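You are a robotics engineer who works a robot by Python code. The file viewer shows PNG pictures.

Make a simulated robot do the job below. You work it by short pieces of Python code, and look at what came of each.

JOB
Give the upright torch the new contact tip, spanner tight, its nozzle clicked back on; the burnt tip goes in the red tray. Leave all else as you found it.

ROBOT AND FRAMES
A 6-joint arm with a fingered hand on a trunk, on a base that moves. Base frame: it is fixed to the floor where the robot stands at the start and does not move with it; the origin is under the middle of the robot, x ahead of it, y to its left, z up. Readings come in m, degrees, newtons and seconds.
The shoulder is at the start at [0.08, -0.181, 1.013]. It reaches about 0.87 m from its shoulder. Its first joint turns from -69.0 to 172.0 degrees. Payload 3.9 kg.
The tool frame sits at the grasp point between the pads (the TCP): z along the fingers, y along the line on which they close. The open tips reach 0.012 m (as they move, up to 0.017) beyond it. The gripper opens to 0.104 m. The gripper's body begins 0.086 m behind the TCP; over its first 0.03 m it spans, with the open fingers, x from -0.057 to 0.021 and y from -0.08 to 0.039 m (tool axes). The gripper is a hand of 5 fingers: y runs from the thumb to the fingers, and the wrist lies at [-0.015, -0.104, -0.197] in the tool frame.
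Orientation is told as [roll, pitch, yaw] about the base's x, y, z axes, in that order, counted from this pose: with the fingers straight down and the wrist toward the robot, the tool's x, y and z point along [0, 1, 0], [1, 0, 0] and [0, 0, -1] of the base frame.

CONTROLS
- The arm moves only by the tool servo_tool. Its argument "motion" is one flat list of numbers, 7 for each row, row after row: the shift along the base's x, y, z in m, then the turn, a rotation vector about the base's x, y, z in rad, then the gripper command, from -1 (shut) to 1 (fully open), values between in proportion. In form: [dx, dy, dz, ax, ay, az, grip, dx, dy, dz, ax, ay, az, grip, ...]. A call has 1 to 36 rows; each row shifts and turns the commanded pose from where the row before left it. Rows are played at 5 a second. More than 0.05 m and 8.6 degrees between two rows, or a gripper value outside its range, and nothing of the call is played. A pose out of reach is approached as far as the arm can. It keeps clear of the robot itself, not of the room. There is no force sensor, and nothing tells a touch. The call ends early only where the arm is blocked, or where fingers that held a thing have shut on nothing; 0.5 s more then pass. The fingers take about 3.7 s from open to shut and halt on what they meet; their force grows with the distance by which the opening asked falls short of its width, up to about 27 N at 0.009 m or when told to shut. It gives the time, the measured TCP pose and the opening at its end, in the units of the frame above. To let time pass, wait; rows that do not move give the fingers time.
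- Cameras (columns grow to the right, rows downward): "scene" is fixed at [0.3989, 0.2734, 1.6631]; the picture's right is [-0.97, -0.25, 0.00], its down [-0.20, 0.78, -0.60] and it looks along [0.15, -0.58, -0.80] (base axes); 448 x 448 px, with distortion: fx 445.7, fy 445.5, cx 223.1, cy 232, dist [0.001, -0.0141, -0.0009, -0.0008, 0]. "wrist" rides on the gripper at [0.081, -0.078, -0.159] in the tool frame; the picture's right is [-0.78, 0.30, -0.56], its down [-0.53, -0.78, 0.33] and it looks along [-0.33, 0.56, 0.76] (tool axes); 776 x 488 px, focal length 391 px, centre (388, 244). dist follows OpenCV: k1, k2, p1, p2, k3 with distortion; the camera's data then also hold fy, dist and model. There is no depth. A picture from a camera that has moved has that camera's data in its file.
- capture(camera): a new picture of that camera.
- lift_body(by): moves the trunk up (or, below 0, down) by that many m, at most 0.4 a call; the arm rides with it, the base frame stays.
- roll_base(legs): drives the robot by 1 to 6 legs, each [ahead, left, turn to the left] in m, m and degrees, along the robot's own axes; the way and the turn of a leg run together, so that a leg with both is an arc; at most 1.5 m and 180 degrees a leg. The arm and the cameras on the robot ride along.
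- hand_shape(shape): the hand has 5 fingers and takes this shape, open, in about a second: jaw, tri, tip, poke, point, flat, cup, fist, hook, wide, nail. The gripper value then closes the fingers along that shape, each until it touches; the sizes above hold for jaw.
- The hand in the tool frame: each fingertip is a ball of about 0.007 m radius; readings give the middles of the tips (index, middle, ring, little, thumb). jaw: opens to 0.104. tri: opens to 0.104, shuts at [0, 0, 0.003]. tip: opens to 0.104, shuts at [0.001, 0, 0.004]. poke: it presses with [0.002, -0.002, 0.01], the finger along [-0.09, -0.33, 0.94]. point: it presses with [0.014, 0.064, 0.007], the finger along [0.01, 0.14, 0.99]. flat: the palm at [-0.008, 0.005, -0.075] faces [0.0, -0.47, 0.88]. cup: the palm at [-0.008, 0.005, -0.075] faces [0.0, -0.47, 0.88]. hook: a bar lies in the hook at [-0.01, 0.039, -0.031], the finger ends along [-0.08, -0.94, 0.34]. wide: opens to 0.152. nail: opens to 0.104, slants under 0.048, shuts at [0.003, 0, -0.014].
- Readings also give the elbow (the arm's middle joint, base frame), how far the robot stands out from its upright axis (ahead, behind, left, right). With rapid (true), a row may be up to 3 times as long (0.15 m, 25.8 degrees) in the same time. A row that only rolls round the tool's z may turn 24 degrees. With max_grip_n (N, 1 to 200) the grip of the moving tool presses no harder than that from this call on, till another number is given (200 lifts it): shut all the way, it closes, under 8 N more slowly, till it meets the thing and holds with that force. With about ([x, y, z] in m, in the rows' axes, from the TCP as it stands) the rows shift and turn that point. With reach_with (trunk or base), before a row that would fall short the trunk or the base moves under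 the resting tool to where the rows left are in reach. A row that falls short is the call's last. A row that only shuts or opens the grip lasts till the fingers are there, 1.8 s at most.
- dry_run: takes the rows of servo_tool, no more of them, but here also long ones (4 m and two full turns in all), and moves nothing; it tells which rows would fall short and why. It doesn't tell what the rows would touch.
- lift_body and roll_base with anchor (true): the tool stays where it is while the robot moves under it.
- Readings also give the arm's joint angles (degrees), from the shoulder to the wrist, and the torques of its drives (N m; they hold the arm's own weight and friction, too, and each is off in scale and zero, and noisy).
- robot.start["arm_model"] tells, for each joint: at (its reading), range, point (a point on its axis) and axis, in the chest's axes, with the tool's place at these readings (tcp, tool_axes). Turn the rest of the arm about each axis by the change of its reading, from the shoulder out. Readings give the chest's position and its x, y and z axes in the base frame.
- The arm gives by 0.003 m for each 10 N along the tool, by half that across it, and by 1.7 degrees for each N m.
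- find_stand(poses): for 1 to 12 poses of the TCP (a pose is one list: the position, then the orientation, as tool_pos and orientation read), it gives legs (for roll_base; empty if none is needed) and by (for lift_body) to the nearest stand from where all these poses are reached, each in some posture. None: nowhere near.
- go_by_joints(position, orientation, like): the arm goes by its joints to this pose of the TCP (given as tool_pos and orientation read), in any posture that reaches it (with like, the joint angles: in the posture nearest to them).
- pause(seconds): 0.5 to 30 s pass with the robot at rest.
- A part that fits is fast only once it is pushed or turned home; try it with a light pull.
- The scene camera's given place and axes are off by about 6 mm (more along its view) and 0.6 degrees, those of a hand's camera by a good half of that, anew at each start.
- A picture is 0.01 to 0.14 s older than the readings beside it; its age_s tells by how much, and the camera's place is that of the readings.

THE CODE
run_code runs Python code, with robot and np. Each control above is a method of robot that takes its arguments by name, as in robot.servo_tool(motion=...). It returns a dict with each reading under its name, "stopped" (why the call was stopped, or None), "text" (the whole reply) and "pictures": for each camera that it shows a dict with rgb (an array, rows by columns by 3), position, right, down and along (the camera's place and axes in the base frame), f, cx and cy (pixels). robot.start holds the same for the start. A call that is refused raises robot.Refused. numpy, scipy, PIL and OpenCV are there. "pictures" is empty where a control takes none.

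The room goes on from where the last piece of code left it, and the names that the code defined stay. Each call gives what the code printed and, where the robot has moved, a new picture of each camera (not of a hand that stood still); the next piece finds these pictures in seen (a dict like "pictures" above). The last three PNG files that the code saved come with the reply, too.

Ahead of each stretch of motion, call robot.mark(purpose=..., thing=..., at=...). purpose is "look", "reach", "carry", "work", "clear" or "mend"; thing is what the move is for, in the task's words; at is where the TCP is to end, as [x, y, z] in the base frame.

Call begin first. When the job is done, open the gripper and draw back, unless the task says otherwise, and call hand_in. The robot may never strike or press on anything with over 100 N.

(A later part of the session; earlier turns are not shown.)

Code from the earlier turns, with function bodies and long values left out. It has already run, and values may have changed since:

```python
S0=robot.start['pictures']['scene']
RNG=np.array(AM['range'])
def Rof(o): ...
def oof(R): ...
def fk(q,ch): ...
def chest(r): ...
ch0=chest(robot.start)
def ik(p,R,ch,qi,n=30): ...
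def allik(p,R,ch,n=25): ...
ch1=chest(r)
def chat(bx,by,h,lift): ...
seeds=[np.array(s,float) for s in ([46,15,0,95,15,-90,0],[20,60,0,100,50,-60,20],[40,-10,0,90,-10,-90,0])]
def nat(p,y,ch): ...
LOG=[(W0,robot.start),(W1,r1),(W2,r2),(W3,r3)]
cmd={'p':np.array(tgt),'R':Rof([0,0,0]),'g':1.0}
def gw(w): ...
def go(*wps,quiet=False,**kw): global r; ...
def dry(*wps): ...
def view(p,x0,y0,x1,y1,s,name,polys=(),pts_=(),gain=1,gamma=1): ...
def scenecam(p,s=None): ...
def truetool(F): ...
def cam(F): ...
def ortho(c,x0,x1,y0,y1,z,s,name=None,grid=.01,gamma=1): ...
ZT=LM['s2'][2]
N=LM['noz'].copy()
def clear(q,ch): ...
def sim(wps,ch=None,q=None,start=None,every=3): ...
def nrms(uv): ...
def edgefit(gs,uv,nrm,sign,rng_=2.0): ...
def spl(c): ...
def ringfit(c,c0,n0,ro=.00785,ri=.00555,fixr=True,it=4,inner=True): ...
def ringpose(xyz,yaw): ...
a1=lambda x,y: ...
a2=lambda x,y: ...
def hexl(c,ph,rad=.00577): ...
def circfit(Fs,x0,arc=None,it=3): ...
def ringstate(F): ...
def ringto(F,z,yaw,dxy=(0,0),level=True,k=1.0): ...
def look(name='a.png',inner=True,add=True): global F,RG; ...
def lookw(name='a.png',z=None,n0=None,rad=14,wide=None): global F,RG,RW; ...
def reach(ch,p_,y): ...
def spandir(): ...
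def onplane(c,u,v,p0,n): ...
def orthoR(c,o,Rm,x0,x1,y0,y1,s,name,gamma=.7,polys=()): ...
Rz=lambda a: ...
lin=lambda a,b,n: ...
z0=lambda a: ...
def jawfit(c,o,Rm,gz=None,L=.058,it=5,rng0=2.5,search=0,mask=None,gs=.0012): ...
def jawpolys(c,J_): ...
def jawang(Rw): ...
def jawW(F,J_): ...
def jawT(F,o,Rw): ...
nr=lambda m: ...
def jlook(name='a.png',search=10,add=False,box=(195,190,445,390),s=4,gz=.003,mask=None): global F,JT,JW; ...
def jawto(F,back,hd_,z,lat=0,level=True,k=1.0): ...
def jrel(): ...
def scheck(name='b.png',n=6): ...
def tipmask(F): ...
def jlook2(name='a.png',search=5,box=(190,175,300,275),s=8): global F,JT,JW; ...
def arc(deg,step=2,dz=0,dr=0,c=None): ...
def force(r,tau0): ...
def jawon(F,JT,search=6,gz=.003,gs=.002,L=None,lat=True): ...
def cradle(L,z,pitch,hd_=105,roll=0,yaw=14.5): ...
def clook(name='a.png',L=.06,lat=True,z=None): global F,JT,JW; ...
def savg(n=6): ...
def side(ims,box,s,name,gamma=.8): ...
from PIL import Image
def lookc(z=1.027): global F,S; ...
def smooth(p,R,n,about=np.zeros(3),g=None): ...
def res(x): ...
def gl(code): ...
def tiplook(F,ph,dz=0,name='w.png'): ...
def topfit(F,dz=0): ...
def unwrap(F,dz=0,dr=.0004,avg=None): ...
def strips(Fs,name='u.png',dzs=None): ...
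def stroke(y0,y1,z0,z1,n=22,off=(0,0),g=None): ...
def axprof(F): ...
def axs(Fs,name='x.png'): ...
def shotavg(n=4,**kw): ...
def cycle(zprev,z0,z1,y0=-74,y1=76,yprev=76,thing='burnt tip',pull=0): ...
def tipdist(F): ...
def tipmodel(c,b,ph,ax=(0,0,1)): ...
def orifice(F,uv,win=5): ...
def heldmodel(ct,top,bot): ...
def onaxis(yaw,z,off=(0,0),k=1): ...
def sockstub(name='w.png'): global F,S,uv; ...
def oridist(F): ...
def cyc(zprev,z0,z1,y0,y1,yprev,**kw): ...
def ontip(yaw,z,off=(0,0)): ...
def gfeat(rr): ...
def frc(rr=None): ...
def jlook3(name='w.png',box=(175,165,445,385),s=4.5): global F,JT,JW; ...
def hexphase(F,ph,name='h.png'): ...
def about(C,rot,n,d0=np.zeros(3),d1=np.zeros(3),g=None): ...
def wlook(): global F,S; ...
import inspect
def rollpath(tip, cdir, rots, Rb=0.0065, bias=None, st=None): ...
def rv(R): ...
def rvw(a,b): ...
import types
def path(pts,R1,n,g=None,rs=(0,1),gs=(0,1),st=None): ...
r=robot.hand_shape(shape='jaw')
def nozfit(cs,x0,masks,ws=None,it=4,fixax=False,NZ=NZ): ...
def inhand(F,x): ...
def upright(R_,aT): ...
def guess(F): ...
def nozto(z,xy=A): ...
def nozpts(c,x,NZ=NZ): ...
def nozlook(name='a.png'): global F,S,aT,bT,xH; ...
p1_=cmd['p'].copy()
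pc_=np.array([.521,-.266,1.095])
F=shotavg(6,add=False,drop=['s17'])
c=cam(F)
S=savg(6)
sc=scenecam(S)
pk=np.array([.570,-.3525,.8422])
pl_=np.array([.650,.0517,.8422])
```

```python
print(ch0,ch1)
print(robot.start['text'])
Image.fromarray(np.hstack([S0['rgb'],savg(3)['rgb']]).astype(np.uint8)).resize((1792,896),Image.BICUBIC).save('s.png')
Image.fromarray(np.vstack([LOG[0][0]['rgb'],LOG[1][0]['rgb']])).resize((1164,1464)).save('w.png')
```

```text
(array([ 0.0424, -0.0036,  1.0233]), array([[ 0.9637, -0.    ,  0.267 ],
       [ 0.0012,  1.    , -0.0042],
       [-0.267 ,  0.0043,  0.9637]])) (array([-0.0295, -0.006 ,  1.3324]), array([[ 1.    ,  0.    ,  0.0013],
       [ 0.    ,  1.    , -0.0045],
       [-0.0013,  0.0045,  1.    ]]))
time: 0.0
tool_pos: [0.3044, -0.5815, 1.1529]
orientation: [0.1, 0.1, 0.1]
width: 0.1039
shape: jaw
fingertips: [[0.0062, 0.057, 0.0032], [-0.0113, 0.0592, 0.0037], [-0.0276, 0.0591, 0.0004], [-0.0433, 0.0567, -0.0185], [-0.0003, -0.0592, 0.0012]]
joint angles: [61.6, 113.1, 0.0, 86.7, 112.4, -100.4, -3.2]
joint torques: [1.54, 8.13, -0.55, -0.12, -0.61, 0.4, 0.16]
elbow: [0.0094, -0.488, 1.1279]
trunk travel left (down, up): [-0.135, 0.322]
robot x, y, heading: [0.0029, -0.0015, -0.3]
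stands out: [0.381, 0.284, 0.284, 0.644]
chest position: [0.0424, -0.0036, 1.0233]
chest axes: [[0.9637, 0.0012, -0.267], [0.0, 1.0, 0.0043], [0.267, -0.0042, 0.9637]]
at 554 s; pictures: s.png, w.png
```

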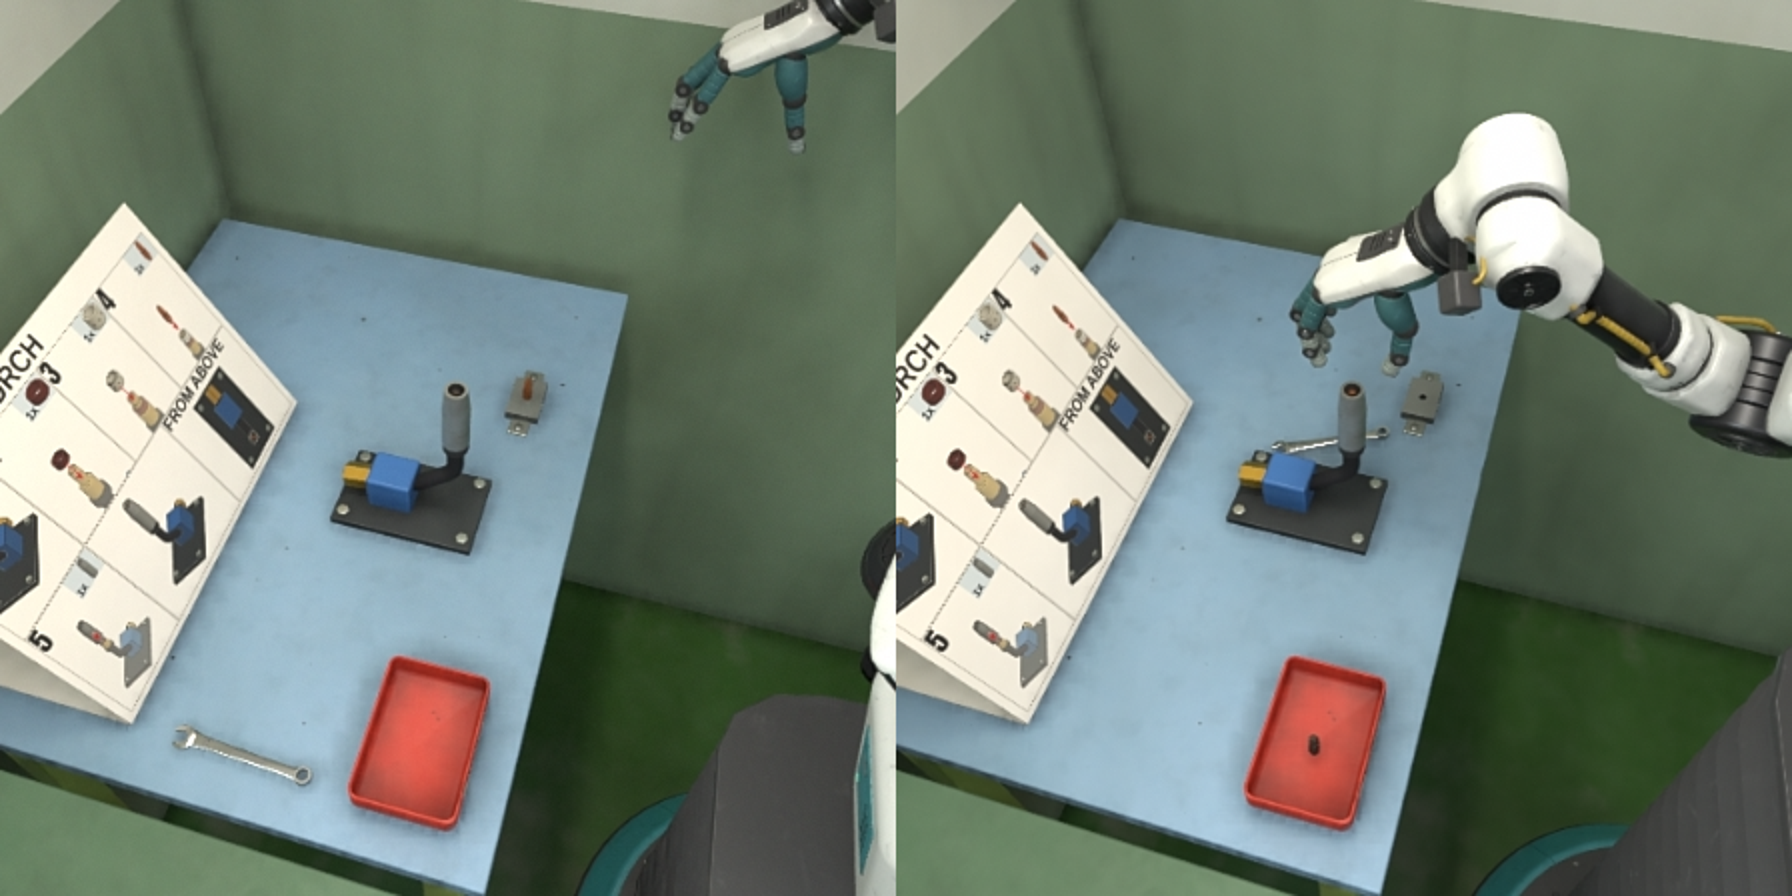

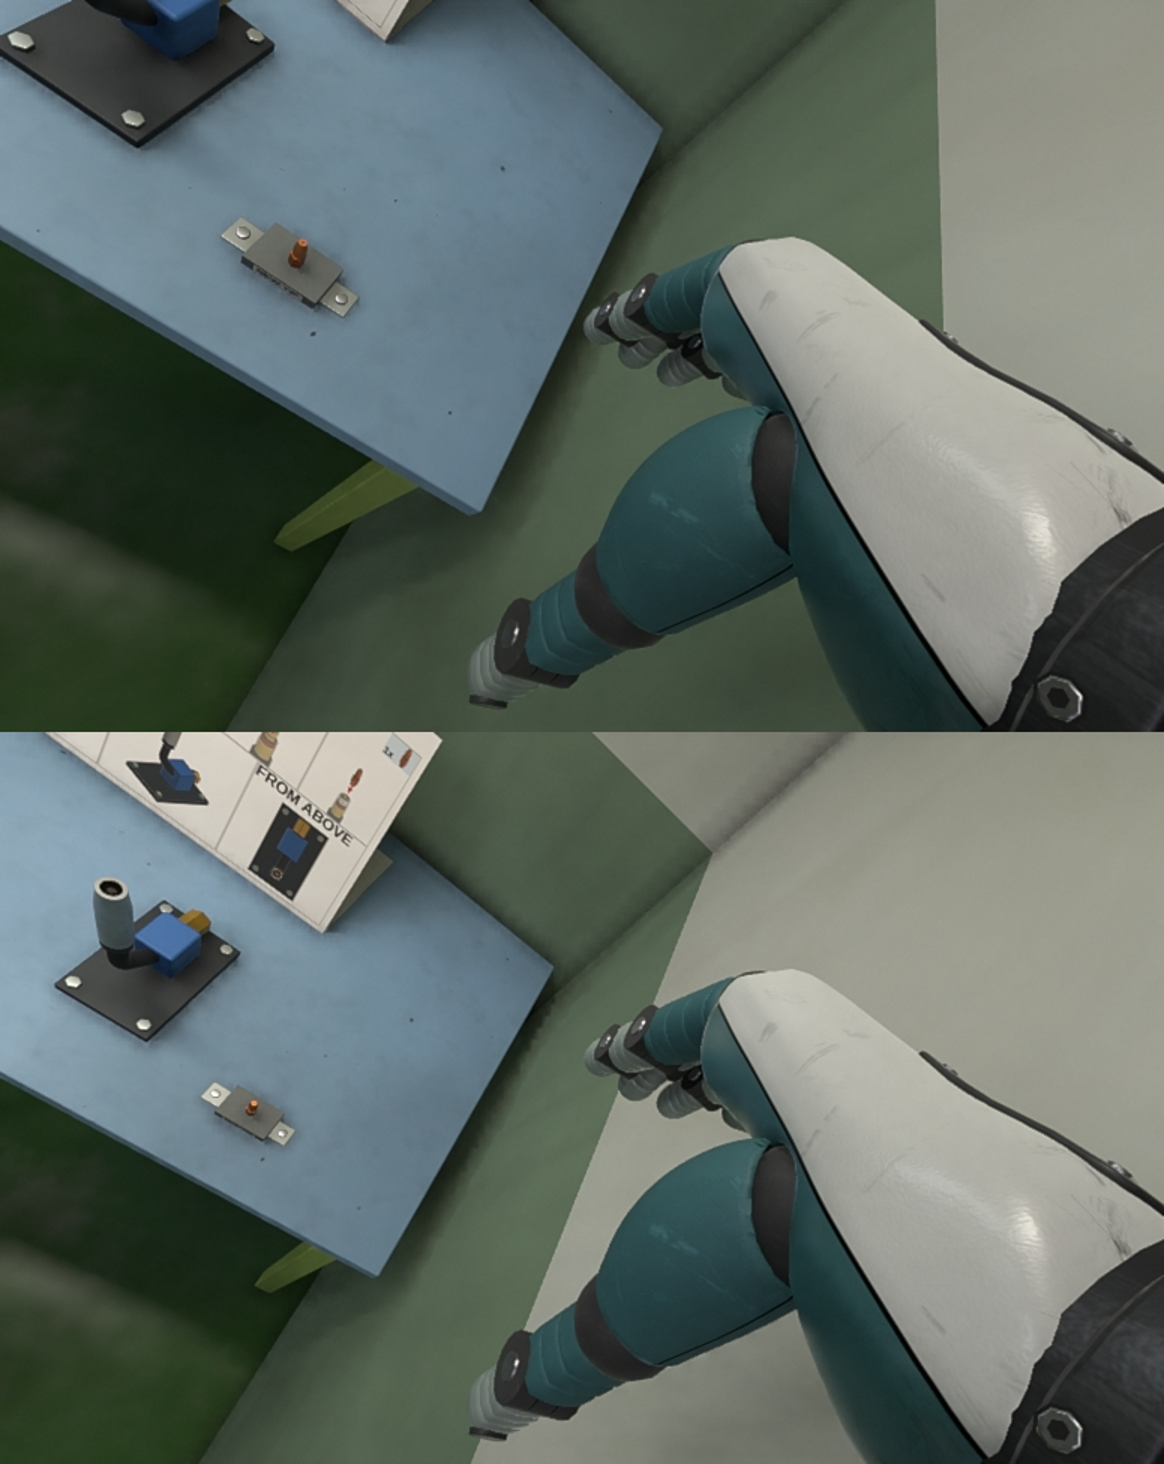

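```python
KEY=[([.575,-.375,1.02],108),([.570,-.3525,.8422],108),([.60,-.35,.96],108),([.65,-.27,1.02],100),([.65,-.15,1.02],93),([.65,-.03,.98],88),([.65,.0517,.9],86),([.65,.0517,.8422],86)]
def evalstand(bx,by,h,lf,verbose=False):
    ch=chat(bx,by,h,lf);b=nat([.56,-.33,1.1],0,ch)
    if b is None:
        b=nat([.58,-.33,1.1],40,ch)
        if b is None:return None
        ys=np.linspace(40,108,6)
    else: ys=np.linspace(0,108,8)
    q=b[0]
    for yy in ys:q,e,m,sv=ik(np.array([.56,-.35,1.08]),Rof([0,0,yy]),ch,q)
    ms=[];svs=[];cl=[]
    for p_,yy in KEY:
        q,e,m,sv=ik(np.array(p_),Rof([0,0,yy]),ch,q,50)
        if e>2e-4:return None
        ms.append(m);svs.append(sv);cl.append(min(np.array(clear(q,ch))[[0,1,2,4]]))
        if verbose:print(p_,yy,q.round(0),int(m),round(sv,3),clear(q,ch),fk(q,ch)[2][2])
    return int(min(ms)),round(min(svs),3),min(cl)
import itertools,time
res_=[]
for bx,by,h,lf in itertools.product([.03,.06,.08],[-.12,-.06,0,.06],[4,15,25,35],[0,.1,.18]):
    v_=evalstand(bx,by,h,lf)
    if v_ and v_[0]>3:res_.append(((bx,by,h,lf),v_))
for x_ in res_:print(x_)
```

```text
at 554 s; pictures: none, as the robot has not moved
```

```python
for st_ in [(.1,-.01,18.7,.1),(.1,-.08,18.7,.1),(.1,-.08,3.7,0),(.06,-.12,20,.1)]:
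    ch=chat(*st_);print(st_,'shoulder',fk(seeds[0],ch)[2][1])
    for p_,yy in KEY:
        print(' ',p_,yy,[q.round(0).tolist() for q in allik(np.array(p_),Rof([0,0,yy]),ch,20)])
```

```text
(0.1, -0.01, 18.7, 0.1) shoulder [ 0.2117 -0.1636  1.121 ]
  [0.575, -0.375, 1.02] 108 []
  [0.57, -0.3525, 0.8422] 108 []
  [0.6, -0.35, 0.96] 108 []
  [0.65, -0.27, 1.02] 100 [[-10.0, 115.0, 0.0, 76.0, -24.0, 81.0, 78.0]]
  [0.65, -0.15, 1.02] 93 [[-13.0, 127.0, 0.0, 92.0, -12.0, 60.0, 88.0]]
  [0.65, -0.03, 0.98] 88 [[-23.0, 146.0, 0.0, 104.0, 15.0, 38.0, 78.0]]
  [0.65, 0.0517, 0.9] 86 [[51.0, 14.0, 0.0, 90.0, -130.0, 110.0, 131.0]]
  [0.65, 0.0517, 0.8422] 86 [[44.0, 14.0, 0.0, 88.0, -131.0, 104.0, 126.0]]
(0.1, -0.08, 18.7, 0.1) shoulder [ 0.2117 -0.2336  1.121 ]
  [0.575, -0.375, 1.02] 108 []
  [0.57, -0.3525, 0.8422] 108 []
  [0.6, -0.35, 0.96] 108 [[24.0, 88.0, 0.0, 103.0, 127.0, -93.0, -71.0], [-0.0, 98.0, 0.0, 84.0, -43.0, 86.0, 80.0], [31.0, 72.0, 0.0, 81.0, -72.0, 109.0, 95.0], [5.0, 110.0, 0.0, 100.0, 146.0, -77.0, -87.0]]
  [0.65, -0.27, 1.02] 100 [[-13.0, 122.0, 0.0, 85.0, -16.0, 71.0, 80.0]]
  [0.65, -0.15, 1.02] 93 [[-17.0, 139.0, 0.0, 97.0, 2.0, 52.0, 84.0]]
  [0.65, -0.03, 0.98] 88 []
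  [0.65, 0.0517, 0.9] 86 [[54.0, 3.0, 0.0, 86.0, -141.0, 109.0, 131.0]]
  [0.65, 0.0517, 0.8422] 86 [[47.0, -14.0, 0.0, 97.0, 23.0, -113.0, -48.0], [48.0, 3.0, 0.0, 84.0, -142.0, 103.0, 126.0]]
(0.1, -0.08, 3.7, 0) shoulder [ 0.1914 -0.255   1.0146]
  [0.575, -0.375, 1.02] 108 [[-4.0, 135.0, 0.0, 80.0, -9.0, 93.0, 65.0]]
  [0.57, -0.3525, 0.8422] 108 [[-17.0, 127.0, 0.0, 94.0, -15.0, 68.0, 60.0]]
  [0.6, -0.35, 0.96] 108 [[-12.0, 137.0, 0.0, 83.0, -5.0, 83.0, 62.0]]
  [0.65, -0.27, 1.02] 100 []
  [0.65, -0.15, 1.02] 93 []
  [0.65, -0.03, 0.98] 88 []
  [0.65, 0.0517, 0.9] 86 []
  [0.65, 0.0517, 0.8422] 86 []
(0.06, -0.12, 20, 0.1) shoulder [ 0.1752 -0.271   1.121 ]
  [0.575, -0.375, 1.02] 108 [[1.0, 106.0, 0.0, 82.0, -35.0, 88.0, 81.0], [3.0, 122.0, 0.0, 94.0, 159.0, -79.0, -92.0], [45.0, 75.0, 0.0, 100.0, 121.0, -111.0, -56.0]]
  [0.57, -0.3525, 0.8422] 108 [[16.0, 74.0, 0.0, 105.0, 111.0, -88.0, -71.0], [21.0, 64.0, 0.0, 81.0, -80.0, 99.0, 89.0], [-27.0, 106.0, 0.0, 87.0, -29.0, 62.0, 65.0]]
  [0.6, -0.35, 0.96] 108 [[42.0, 65.0, 0.0, 99.0, 110.0, -111.0, -58.0], [-16.0, 113.0, 0.0, 82.0, -25.0, 76.0, 71.0]]
  [0.65, -0.27, 1.02] 100 [[-22.0, 131.0, 0.0, 80.0, -4.0, 69.0, 75.0]]
  [0.65, -0.15, 1.02] 93 []
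  [0.65, -0.03, 0.98] 88 [[66.0, 12.0, 0.0, 77.0, -132.0, 114.0, 131.0]]
  [0.65, 0.0517, 0.9] 86 [[60.0, 1.0, 0.0, 72.0, -144.0, 103.0, 127.0], [60.0, -13.0, 0.0, 85.0, 24.0, -112.0, -44.0]]
  [0.65, 0.0517, 0.8422] 86 [[54.0, -13.0, 0.0, 83.0, 23.0, -105.0, -48.0], [55.0, 1.0, 0.0, 70.0, -145.0, 97.0, 123.0]]
at 554 s; pictures: none, as the robot has not moved
```

```python
def ymax(ch,p_,y0=20,svm=.05):
    b=nat(p_,y0,ch)
    if b is None or b[1]<0:return None
    q=b[0];y=y0
    while y<130:
        q2,e,m,sv=ik(np.array(p_),Rof([0,0,y+4]),ch,q)
        if e>2e-4 or m<3 or sv<svm:break
        q=q2;y+=4
    return y,min(np.array(clear(q,ch))[[0,1,2,4]]).item()
for bx,by,h in [(.019,.064,3.7),(.06,.064,3.7),(.06,0,3.7),(.06,-.06,3.7),(.06,-.12,3.7),(.06,-.2,3.7),(.06,0,18),(.06,-.08,18),(.06,-.16,18),(.06,-.25,18),(.06,-.08,33),(.06,-.16,33),(.06,-.25,33)]:
    for lf in (.3,.2,.115):
        ch=chat(bx,by,h,lf);print((bx,by,h,lf),[ymax(ch,p_) for p_ in ([.570,-.3525,.8422],[.62,-.35,.98],[.65,-.2,.99],[.65,-.05,.97],[.65,.0517,.8422])])
```

```text
(0.019, 0.064, 3.7, 0.3) [(36, 64), (44, 89), (64, 69), (76, 143), (44, 193)]
(0.019, 0.064, 3.7, 0.2) [(68, 84), (60, 95), (80, 40), (92, 106), (84, 178)]
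(0.019, 0.064, 3.7, 0.115) [(80, 88), (56, 84), (48, 17), (40, 137), (20, 220)]
(0.06, 0.064, 3.7, 0.3) [(56, 84), (60, 113), (84, 71), (100, 123), (72, 187)]
(0.06, 0.064, 3.7, 0.2) [(88, 77), (72, 89), (72, 19), (72, 101), (20, 220)]
(0.06, 0.064, 3.7, 0.115) [(20, 37), (60, 102), (20, 26), (20, 154), None]
(0.06, 0, 3.7, 0.3) [(76, 89), (80, 113), (96, 68), (100, 120), None]
(0.06, 0, 3.7, 0.2) [(96, 87), (72, 111), (68, 15), (76, 95), None]
(0.06, 0, 3.7, 0.115) [(20, 37), (60, 113), None, (20, 154), None]
(0.06, -0.06, 3.7, 0.3) [(92, 87), (96, 108), (100, 64), None, None]
(0.06, -0.06, 3.7, 0.2) [(96, 98), (72, 123), (64, 13), None, None]
(0.06, -0.06, 3.7, 0.115) [(88, 110), (60, 113), None, None, None]
(0.06, -0.12, 3.7, 0.3) [(104, 86), (96, 115), (104, 69), None, None]
(0.06, -0.12, 3.7, 0.2) [(92, 105), (72, 126), (64, 14), None, None]
(0.06, -0.12, 3.7, 0.115) [(84, 110), None, None, None, None]
(0.06, -0.2, 3.7, 0.3) [(116, 85), (96, 125), None, None, None]
(0.06, -0.2, 3.7, 0.2) [(92, 107), (60, 113), None, None, None]
(0.06, -0.2, 3.7, 0.115) [(68, 103), None, None, None, None]
(0.06, 0, 18, 0.3) [(92, 96), (20, 61), (104, 44), (112, 90), (88, 146)]
(0.06, 0, 18, 0.2) [None, None, (92, 18), (84, 42), (128, 151)]
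(0.06, 0, 18, 0.115) [None, None, (20, 22), None, (88, 143)]
(0.06, -0.08, 18, 0.3) [(124, 73), (104, 135), (104, 37), (120, 97), (76, 136)]
(0.06, -0.08, 18, 0.2) [None, None, (88, 16), (80, 53), None]
(0.06, -0.08, 18, 0.115) [None, None, None, (20, 154), None]
(0.06, -0.16, 18, 0.3) [(128, 82), (104, 148), (108, 39), (108, 80), None]
(0.06, -0.16, 18, 0.2) [(116, 112), (20, 61), (76, 14), None, None]
(0.06, -0.16, 18, 0.115) [None, (20, 61), None, None, None]
(0.06, -0.25, 18, 0.3) [(132, 86), (104, 153), (120, 65), None, None]
(0.06, -0.25, 18, 0.2) [(108, 116), (88, 154), (76, 11), None, None]
(0.06, -0.25, 18, 0.115) [(104, 122), None, (20, 33), None, None]
(0.06, -0.08, 33, 0.3) [(20, 37), None, (24, 64), (120, 43), (104, 109)]
(0.06, -0.08, 33, 0.2) [None, None, None, (108, -18), (132, 108)]
(0.06, -0.08, 33, 0.115) [None, None, None, None, (108, 80)]
(0.06, -0.16, 33, 0.3) [(132, 103), None, (120, 48), (132, 69), (84, 96)]
(0.06, -0.16, 33, 0.2) [None, None, (28, 28), (100, -7), (124, 83)]
(0.06, -0.16, 33, 0.115) [None, None, (20, 0), None, (116, 78)]
(0.06, -0.25, 33, 0.3) [(132, 106), (32, 73), (120, 47), (116, 60), (20, 142)]
(0.06, -0.25, 33, 0.2) [(20, 37), None, (100, 47), (108, -4), (20, 163)]
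(0.06, -0.25, 33, 0.115) [None, None, None, (48, 71), None]
at 554 s; pictures: none, as the robot has not moved
```

```python
KEY=[([.59,-.39,1.03],75),([.578,-.37,.92],110),([.570,-.3525,.8422],112),([.585,-.365,.89],108),([.63,-.35,.97],98),([.66,-.27,1.0],90),([.66,-.15,1.0],88),([.655,-.03,.97],86),([.65,.045,.9],86),([.65,.0517,.8422],86)]
def evalstand(bx,by,h,lf=.3,verbose=False):
    ch=chat(bx,by,h,lf);b=nat([.62,-.35,.98],60,ch)
    if b is None:return None
    q=b[0];prev=([.62,-.35,.98],60);ms=[];svs=[];cl=[]
    for p_,yy in KEY:
        for s_ in(.33,.67,1):
            q,e,m,sv=ik(np.array(prev[0])*(1-s_)+np.array(p_)*s_,Rof([0,0,prev[1]*(1-s_)+yy*s_]),ch,q,30)
            if e>2e-4:return None
            ms.append(m);svs.append(sv);cl.append(min(np.array(clear(q,ch))[[0,1,2,4]]))
        prev=(p_,yy)
        if verbose:print(p_,yy,q.round(0),int(m),round(sv,3),clear(q,ch),fk(q,ch)[2][2])
    return int(min(ms)),round(float(min(svs)),3),int(min(cl))
res_=[]
for bx,by,h,lf in itertools.product([.04,.06,.075],[-.16,-.12,-.08,-.04],[16,20,24,28,32],[.3,.27]):
    v_=evalstand(bx,by,h,lf)
    if v_ and v_[0]>0:res_.append(((bx,by,h,lf),v_))
for x_ in sorted(res_,key=lambda x:-x[1][1])[:30]:print(x_)
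```

```text
((0.06, -0.08, 16, 0.27), (4, 0.05, 16))
((0.075, -0.12, 16, 0.27), (5, 0.048, 8))
((0.04, -0.04, 16, 0.27), (1, 0.046, 31))
((0.06, -0.04, 16, 0.27), (4, 0.045, 19))
((0.075, -0.04, 16, 0.3), (6, 0.045, 30))
((0.075, -0.08, 16, 0.3), (7, 0.042, 27))
((0.06, -0.04, 16, 0.3), (5, 0.04, 38))
((0.075, -0.08, 16, 0.27), (6, 0.038, 8))
((0.04, -0.08, 20, 0.27), (7, 0.036, 21))
((0.04, -0.04, 20, 0.27), (6, 0.032, 25))
((0.06, -0.08, 20, 0.3), (11, 0.032, 30))
((0.075, -0.04, 16, 0.27), (6, 0.031, 11))
((0.04, -0.04, 20, 0.3), (7, 0.027, 43))
((0.06, -0.12, 16, 0.27), (4, 0.027, 16))
((0.06, -0.04, 20, 0.3), (10, 0.027, 34))
((0.075, -0.12, 20, 0.3), (11, 0.026, 21))
((0.06, -0.12, 20, 0.27), (8, 0.023, 10))
((0.075, -0.16, 20, 0.27), (7, 0.023, 4))
((0.04, -0.08, 16, 0.27), (2, 0.016, 28))
((0.075, -0.16, 16, 0.27), (5, 0.009, 10))
((0.04, -0.08, 24, 0.3), (13, 0.008, 35))
((0.06, -0.16, 20, 0.27), (8, 0.007, 11))
((0.075, -0.08, 20, 0.3), (11, 0.006, 23))
((0.04, -0.12, 20, 0.27), (7, 0.002, 20))
at 554 s; pictures: none, as the robot has not moved
```

```python
for st_ in [(.06,-.05,17,.3),(.07,-.08,16,.3),(.06,-.08,20,.3)]:print(st_,evalstand(*st_,verbose=True))
```

```text
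[0.59, -0.39, 1.03] 75 [ 10.  68.   0.  89.  99. -80. -59.] 34 0.05 [272, 231, 231, 139, 198] [ 0.2612 -0.5008  1.2178]
[0.578, -0.37, 0.92] 110 [  27.   43.    0.   66.   75. -108. -100.] 6 0.062 [137, 129, 162, 100, 181] [ 0.3184 -0.3988  1.1322]
[0.57, -0.3525, 0.8422] 112 [  29.   35.    0.   53.   65. -103. -112.] 12 0.051 [98, 82, 124, 81, 164] [ 0.3268 -0.3606  1.1118]
[0.585, -0.365, 0.89] 108 [  29.   39.    0.   59.   70. -105. -104.] 9 0.056 [117, 110, 151, 101, 173] [ 0.3279 -0.3805  1.1266]
[0.63, -0.35, 0.97] 98 [  37.   41.    0.   62.   71. -107.  -88.] 7 0.059 [121, 132, 197, 122, 165] [ 0.3517 -0.3797  1.1525]
[0.66, -0.27, 1.0] 90 [  40.   34.    0.   70.   66. -105.  -72.] 10 0.075 [80, 93, 186, 117, 116] [ 0.3658 -0.3403  1.1414]
[0.66, -0.15, 1.0] 88 [  40.   19.    0.   77.   54. -104.  -62.] 11 0.097 [35, 50, 161, 135, 92] [ 0.3673 -0.2625  1.1134]
[0.655, -0.03, 0.97] 86 [ 41.   3.   0.  73.  37. -98. -60.] 17 0.103 [89, 104, 174, 174, 151] [ 0.3566 -0.1693  1.1046]
[0.65, 0.045, 0.9] 86 [ 43.  -6.   0.  55.  30. -83. -65.] 17 0.076 [138, 153, 201, 201, 207] [ 0.3504 -0.1204  1.1151]
[0.65, 0.0517, 0.8422] 86 [ 48.  -6.   0.  37.  32. -71. -73.] 17 0.04 [137, 152, 203, 203, 214] [ 0.3649 -0.1158  1.1337]
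(0.06, -0.05, 17, 0.3) (6, 0.04, 35)
[0.59, -0.39, 1.03] 75 [ 10.  65.   0.  95.  96. -80. -53.] 35 0.054 [280, 230, 230, 139, 198] [ 0.2636 -0.5279  1.2039]
[0.578, -0.37, 0.92] 110 [  24.   40.    0.   74.   75. -108.  -95.] 7 0.073 [150, 135, 160, 100, 181] [ 0.3138 -0.4246  1.1173]
[0.57, -0.3525, 0.8422] 112 [  25.   33.    0.   62.   65. -103. -106.] 11 0.065 [114, 91, 121, 81, 164] [ 0.3172 -0.3865  1.0946]
[0.585, -0.365, 0.89] 108 [  26.   37.    0.   67.   70. -105.  -98.] 9 0.069 [132, 118, 149, 101, 173] [ 0.3205 -0.4072  1.1102]
[0.63, -0.35, 0.97] 98 [  34.   38.    0.   70.   72. -107.  -83.] 8 0.071 [130, 138, 194, 122, 165] [ 0.3481 -0.4052  1.1355]
[0.66, -0.27, 1.0] 90 [  38.   30.    0.   75.   64. -105.  -68.] 9 0.085 [79, 92, 184, 117, 116] [ 0.3675 -0.3564  1.1268]
[0.66, -0.15, 1.0] 88 [  40.   14.    0.   80.   49. -105.  -60.] 10 0.105 [30, 45, 161, 135, 92] [ 0.3701 -0.2683  1.1057]
[0.655, -0.03, 0.97] 86 [ 41.  -2.   0.  72.  33. -97. -60.] 17 0.105 [87, 102, 174, 174, 151] [ 0.3575 -0.1752  1.1056]
[0.65, 0.045, 0.9] 86 [ 44. -10.   0.  53.  26. -81. -65.] 13 0.073 [133, 148, 201, 201, 207] [ 0.3535 -0.1312  1.1215]
[0.65, 0.0517, 0.8422] 86 [ 49.  -9.   0.  32.  29. -67. -72.] 13 0.033 [130, 145, 203, 203, 214] [ 0.3719 -0.1285  1.1446]
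(0.07, -0.08, 16, 0.3) (7, 0.033, 30)
[0.59, -0.39, 1.03] 75 [ -2.  78.   0.  95. 109. -67. -57.] 48 0.032 [312, 231, 231, 139, 198] [ 0.2679 -0.5444  1.2685]
[0.578, -0.37, 0.92] 110 [  20.   46.    0.   74.   81. -104.  -94.] 11 0.069 [163, 142, 160, 100, 181] [ 0.3125 -0.4386  1.1304]
[0.57, -0.3525, 0.8422] 112 [  21.   38.    0.   63.   70. -100. -105.] 14 0.064 [122, 95, 121, 81, 164] [ 0.3165 -0.3973  1.1017]
[0.585, -0.365, 0.89] 108 [  22.   42.    0.   68.   76. -102.  -97.] 13 0.066 [142, 124, 148, 101, 173] [ 0.3194 -0.4192  1.1198]
[0.63, -0.35, 0.97] 98 [  30.   44.    0.   71.   77. -103.  -82.] 11 0.068 [143, 147, 194, 122, 165] [ 0.3455 -0.4178  1.1447]
[0.66, -0.27, 1.0] 90 [  35.   36.    0.   76.   69. -102.  -67.] 12 0.082 [90, 102, 183, 117, 116] [ 0.3656 -0.3703  1.1324]
[0.66, -0.15, 1.0] 88 [  38.   20.    0.   81.   54. -103.  -58.] 12 0.102 [30, 44, 161, 135, 92] [ 0.3706 -0.2824  1.1062]
[0.655, -0.03, 0.97] 86 [ 40.   3.   0.  74.  37. -96. -58.] 18 0.106 [79, 94, 174, 174, 151] [ 0.3595 -0.1848  1.1013]
[0.65, 0.045, 0.9] 86 [ 43.  -5.   0.  55.  29. -81. -63.] 17 0.077 [128, 143, 201, 201, 207] [ 0.3539 -0.1356  1.115 ]
[0.65, 0.0517, 0.8422] 86 [ 48.  -5.   0.  36.  31. -69. -70.] 17 0.04 [128, 143, 203, 203, 214] [ 0.3686 -0.1303  1.1341]
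(0.06, -0.08, 20, 0.3) (11, 0.032, 30)
at 554 s; pictures: none, as the robot has not moved
```

```python
robot.mark(purpose="mend",thing="spanner",at=[float(x) for x in pk])
r=robot.roll_base(legs=[[0.017,-0.139,15.6]]);print(r['text'])
cmd['p']=np.array(r['tool_pos']);cmd['R']=Rof(r['orientation'])
F=shotavg(4,add=False,drop=['s17'])
```

```text
time: 555.7
tool_pos: [0.6344, -0.2512, 1.0928]
orientation: [0.8, -1.9, 15.8]
width: 0.0479
shape: jaw
fingertips: [[0.0061, 0.0299, 0.0045], [-0.0113, 0.0315, 0.0044], [-0.0268, 0.0323, -0.0002], [-0.0423, 0.0331, -0.0119], [0.0004, -0.033, 0.0037]]
joint angles: [19.3, 36.5, 0.0, 119.3, 32.7, -94.9, 19.8]
joint torques: [12.2, 5.82, -0.76, 4.28, -1.05, 0.36, 0.04]
elbow: [0.3059, -0.3859, 1.0932]
trunk travel left (down, up): [-0.436, 0.022]
robot x, y, heading: [0.062, -0.0698, 18.8]
stands out: [0.547, 0.307, 0.295, 0.457]
chest position: [0.0374, -0.0851, 1.3331]
chest axes: [[0.9456, 0.3254, -0.0025], [-0.3254, 0.9456, 0.0043], [0.0038, -0.0032, 1.0]]
seen tool [ 0.6345 -0.2514  1.0926] [ 0.89 -1.94 15.8 ] err mm [ 0.12 -0.22 -0.21] n 7 bad [] max 1.2
at 556 s; pictures: scene, wrist
```

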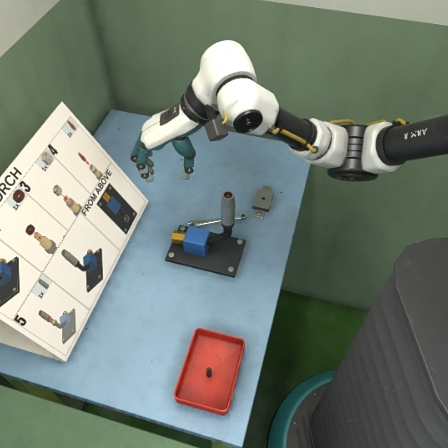

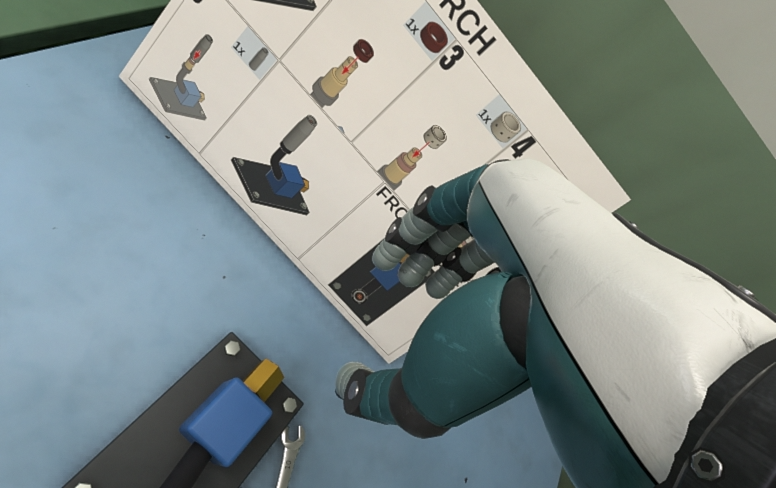

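```python
ims=[]
for k_,v_ in list(globals().items()):
    if isinstance(v_,dict) and 'p' in v_ and isinstance(v_['p'],dict) and v_['r'].get('shape')=='nail':
        t_,R_=truetool(v_);print(k_,v_['r']['time'],t_,oof(R_).round(1),v_['r']['width'],v_['r']['fingertips']);ims.append(v_['p']['rgb'][170:410,230:530])
while len(ims)%4:ims.append(ims[0]*0)
a_=np.vstack([np.hstack(ims[i:i+4]) for i in range(0,len(ims),4)]);Image.fromarray(a_).resize((a_.shape[1]*3//2,a_.shape[0]*3//2),Image.BICUBIC).save('a.png')
Rk=Rof([0,0,114])
W=path([(.635,-.30,1.04),(.615,-.345,.975),(.585,-.365,.915),(.573,-.358,.875)],Rk,26,g=gw(.021),rs=(0,.85),gs=(0,.7),st={**cmd,'g':1})
sim(W,every=2);dry(*W)
dry(*W,dict(p=pk,n=1),dict(p=[.65,-.33,1.0],o=[0,0,95],n=1),dict(p=[.66,-.15,1.03],o=[0,0,88],n=1),dict(p=[.65,.04,.93],o=[0,0,86],n=1),dict(p=pl_,n=1))
```

```text
Fb 41.8 [0.6004 0.0211 0.9312] [ 0.1 -0.  70. ] 0.0237 [[0.0033, 0.0205, -0.0133], [-0.0092, -0.0046, -0.0471], [-0.025, -0.0071, -0.0544], [-0.037, -0.0076, -0.0605], [0.0025, -0.0206, -0.0153]]
Fc 45.2 [0.6742 0.0514 0.8707] [-0.2 -0.2 86.2] 0.02 [[0.0031, 0.0183, -0.0129], [-0.0092, -0.0046, -0.0471], [-0.0244, -0.0076, -0.0562], [-0.0363, -0.0079, -0.0615], [0.0021, -0.0185, -0.0148]]
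Fd 46.9 [0.6748 0.0495 0.8455] [ 0.  -0.1 86.2] 0.02 [[0.0031, 0.0183, -0.0129], [-0.0092, -0.0046, -0.0471], [-0.0244, -0.0076, -0.0562], [-0.0363, -0.0079, -0.0615], [0.0021, -0.0185, -0.0148]]
Fe 49.2 [0.6755 0.0484 0.8433] [-0.1 -0.3 86.2] 0.0078 [[0.0044, 0.0094, -0.0141], [-0.0092, -0.0039, -0.0509], [-0.0246, -0.0069, -0.0591], [-0.0358, -0.0075, -0.0641], [0.003, -0.0125, -0.0151]]
Fg 51.2 [0.6752 0.0502 0.858 ] [-0.1 -0.2 86.2] 0.0056 [[0.0041, 0.0093, -0.0138], [-0.0083, -0.0025, -0.0508], [-0.0253, -0.0057, -0.0585], [-0.0362, -0.0069, -0.0647], [0.002, -0.0128, -0.0147]]
Fj4 122.5 [ 0.5379 -0.49    0.8682] [ -0.1   0.3 -42. ] 0.0204 [[0.0032, 0.0178, -0.0128], [-0.0084, -0.0039, -0.047], [-0.0261, -0.007, -0.055], [-0.0365, -0.0081, -0.0618], [0.0024, -0.019, -0.0151]]
Fj5 124.2 [ 0.5378 -0.4905  0.8437] [ -0.1   0.3 -42. ] 0.0209 [[0.0026, 0.0173, -0.0129], [-0.0084, -0.0039, -0.047], [-0.0261, -0.007, -0.055], [-0.0365, -0.0081, -0.0618], [0.0024, -0.019, -0.0151]]
Fj6 126.2 [ 0.5372 -0.4895  0.8436] [ -0.1   0.3 -42. ] 0.0052 [[0.0042, 0.0074, -0.0128], [-0.0088, -0.0038, -0.053], [-0.0249, -0.0073, -0.061], [-0.0357, -0.0078, -0.0653], [0.0018, -0.0123, -0.0155]]
Fj7 127.1 [ 0.5364 -0.4908  0.8593] [ -0.1   0.3 -42. ] 0.0033 [[0.0045, 0.0045, -0.0155], [-0.0085, -0.002, -0.0574], [-0.0248, -0.0053, -0.0654], [-0.0371, -0.0059, -0.0697], [0.0029, -0.0143, -0.0143]]
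Fj8 128.2 [ 0.537  -0.49    0.8774] [ -0.1   0.3 -42. ] 0.0034 [[0.0037, 0.0063, -0.0152], [-0.009, -0.0021, -0.0588], [-0.0249, -0.0044, -0.0653], [-0.0374, -0.0065, -0.071], [0.0027, -0.0133, -0.0141]]
[ 0.6346 -0.2536  1.0903] [ 1. -2. 16.] [ 18.  38.   0. 119.  34. -93.  20.] e 0.0 m 22 sv 0.067 [129, 128, 171, 112, 171]
[ 0.6352 -0.2617  1.082 ] [ 1. -2. 21.] [ 16.  43.   0. 118.  40. -88.  17.] e 0.0 m 26 sv 0.065 [148, 136, 164, 109, 158]
[ 0.6359 -0.2735  1.0696] [ 1. -2. 29.] [ 13.  49.   0. 115.  50. -80.  11.] e 0.0 m 28 sv 0.062 [175, 146, 158, 106, 141]
[ 0.636  -0.288   1.0539] [ 0. -2. 39.] [ 10.  55.   0. 111.  61. -73.  -2.] e 0.0 m 32 sv 0.061 [199, 153, 157, 105, 125]
[ 0.6344 -0.3039  1.0352] [ 0. -1. 51.] [ 11.  57.   0. 105.  73. -72. -20.] e 0.0 m 39 sv 0.063 [209, 160, 162, 105, 117]
[ 0.63   -0.3199  1.0143] [-0. -1. 65.] [ 14.  56.   0.  97.  81. -77. -39.] e 0.0 m 37 sv 0.069 [204, 166, 171, 106, 121]
[ 0.6224 -0.3349  0.9918] [-0. -1. 78.] [ 17.  53.   0.  88.  85. -86. -57.] e 0.0 m 29 sv 0.073 [191, 166, 177, 107, 134]
[ 0.612  -0.3484  0.9689] [-0. -1. 90.] [ 21.  50.   0.  81.  84. -95. -72.] e 0.0 m 20 sv 0.073 [175, 159, 178, 108, 151]
[ 0.6    -0.3589  0.9465] [ -0.  -0. 101.] [  23.   47.    0.   75.   82. -101.  -85.] e 0.0 m 13 sv 0.07 [160, 149, 174, 107, 167]
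[ 0.5892 -0.3644  0.925 ] [ -0.  -0. 109.] [  24.   45.    0.   71.   78. -106.  -95.] e 0.0 m 9 sv 0.067 [146, 135, 164, 103, 176]
[ 0.5816 -0.3644  0.9055] [ -0.  -0. 113.] [  24.   42.    0.   68.   75. -107. -101.] e 0.0 m 7 sv 0.065 [134, 122, 152, 97, 177]
[ 0.5768 -0.3615  0.8894] [  0.   0. 114.] [  23.   41.    0.   67.   73. -106. -103.] e 0.0001 m 8 sv 0.065 [130, 113, 142, 92, 175]
[ 0.5738 -0.3588  0.8783] [  0.   0. 114.] [  23.   40.    0.   67.   73. -105. -104.] e 0.0 m 9 sv 0.065 [127, 107, 135, 88, 172]
[ 0.573 -0.358  0.875] [  0.   0. 114.] [  23.   40.    0.   66.   72. -105. -104.] e 0.0 m 9 sv 0.065 [126, 105, 133, 87, 171]
26 every row is in reach
fingertips at the last pose, as now bent (base frame): [[0.554, -0.331, 0.872], [0.57, -0.325, 0.872], [0.584, -0.317, 0.876], [0.598, -0.31, 0.888], [0.586, -0.387, 0.873]]
31 every row is in reach
fingertips at the last pose, as now bent (base frame): [[0.646, 0.084, 0.84], [0.663, 0.083, 0.84], [0.679, 0.082, 0.844], [0.694, 0.082, 0.856], [0.647, 0.019, 0.841]]
at 556 s; pictures: scene, wrist, a.png
```

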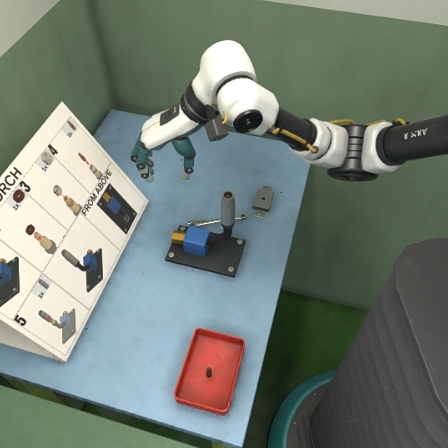

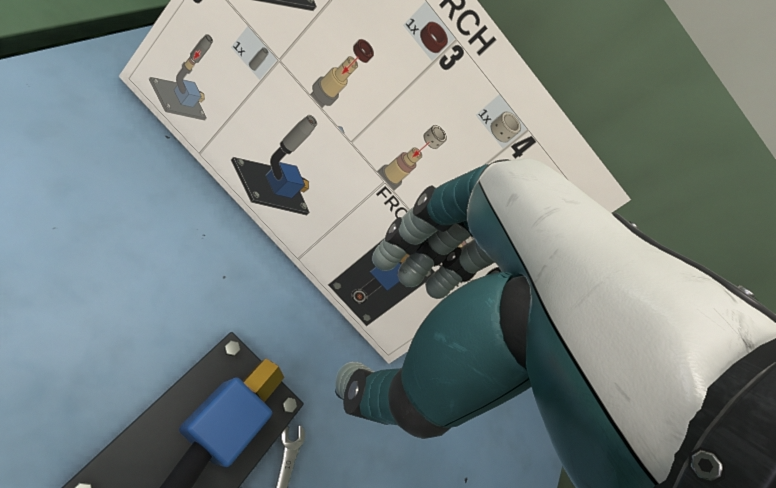

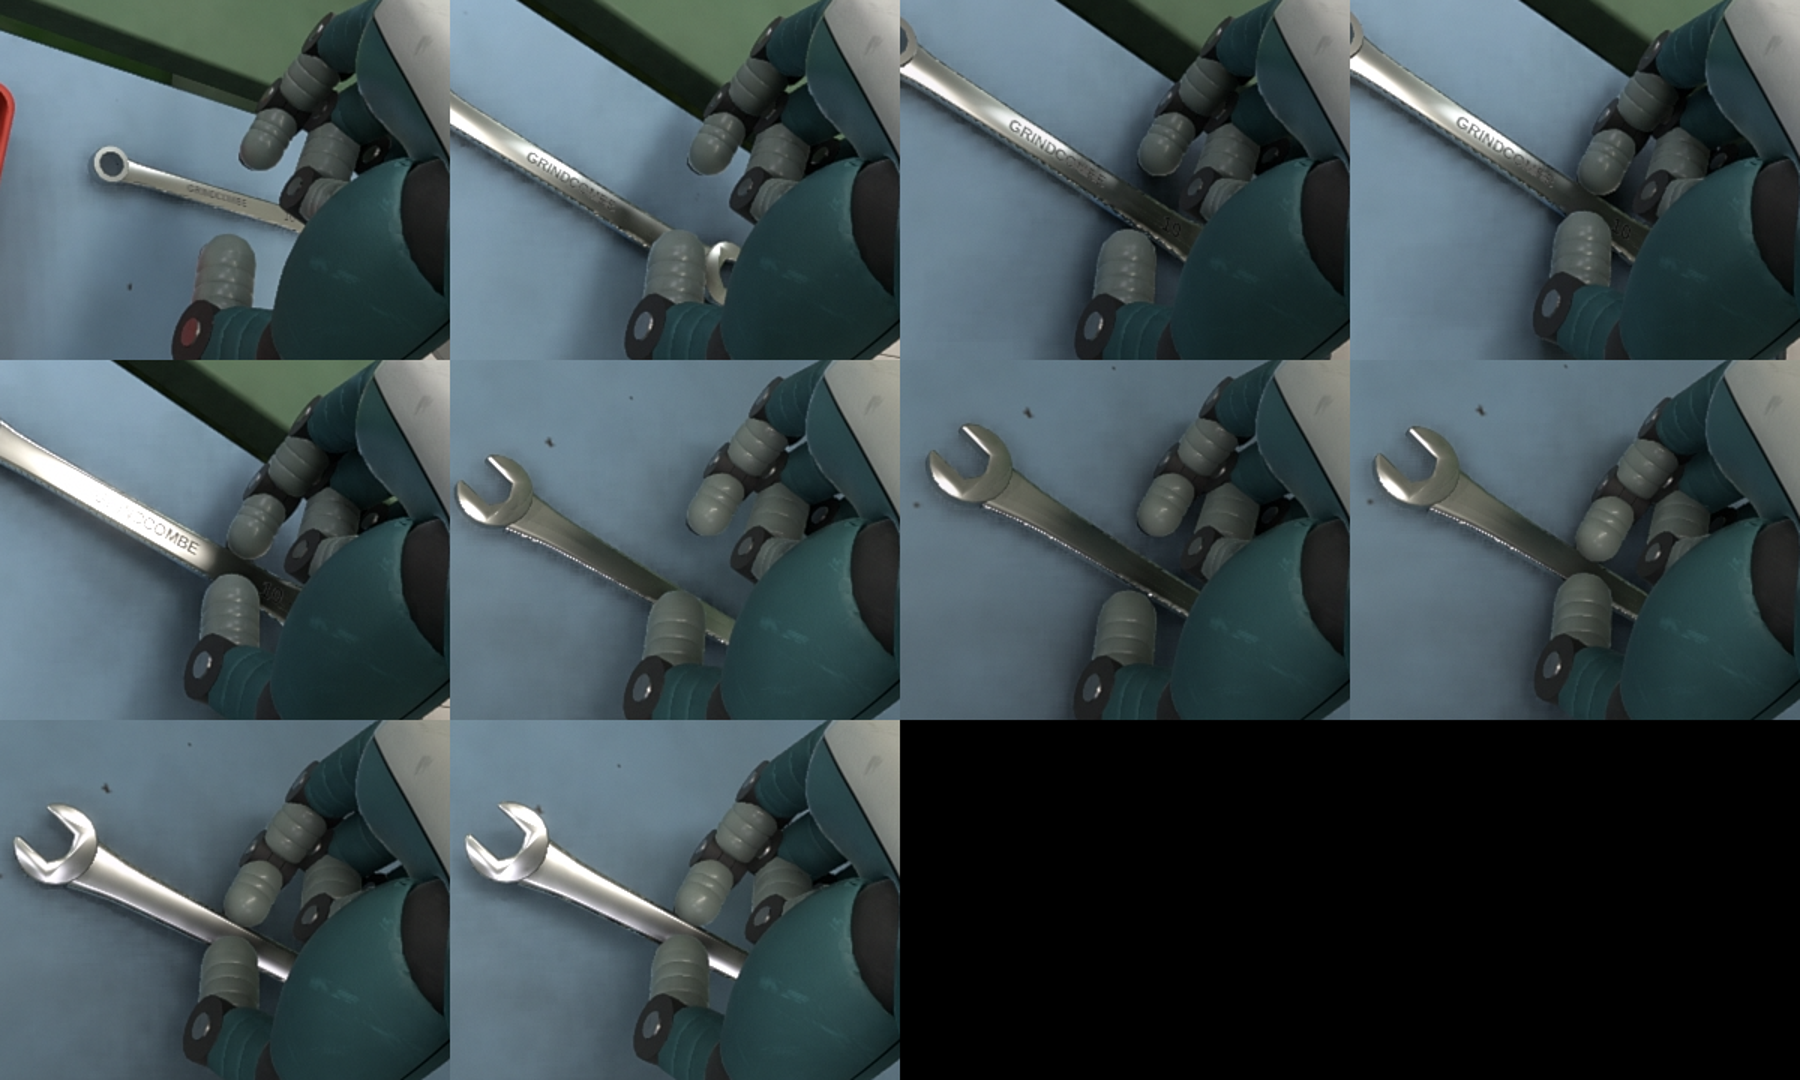

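```python
robot.mark(purpose="mend",thing="spanner",at=[float(x) for x in pk])
r=robot.hand_shape(shape='nail');cmd['g']=1
go(*W)
F=shotavg(6,add=False,drop=['s17']);c=cam(F);print(r['fingertips'])
ortho(c,.49,.67,-.42,-.27,ZT+.004,6000,'o.png',gamma=.7)
S=savg(4);view(S,160,140,280,270,8,'s.png',gamma=.8)
```

```text
t 563.0 stopped None pos [0.5727, -0.3584, 0.8769] ori [0.1, -0.3, 114.0] w 0.0217 
 q [22.1, 40.6, 0.0, 67.8, 73.4, -105.4, -102.7] tau [11.3, 8.36, -0.51, 3.85, 0.04, -0.08, 0.12]
seen tool [ 0.5717 -0.3568  0.8767] [  0.23  -0.2  114.  ] err mm [-1.31  1.15  1.71] n 8 bad [] max 2.6
[[0.0031, 0.0176, -0.0143], [-0.0084, -0.004, -0.0474], [-0.0251, -0.0063, -0.0552], [-0.0355, -0.0081, -0.0606], [0.0021, -0.0184, -0.0154]]
at 563 s; pictures: scene, wrist, o.png, s.png
```

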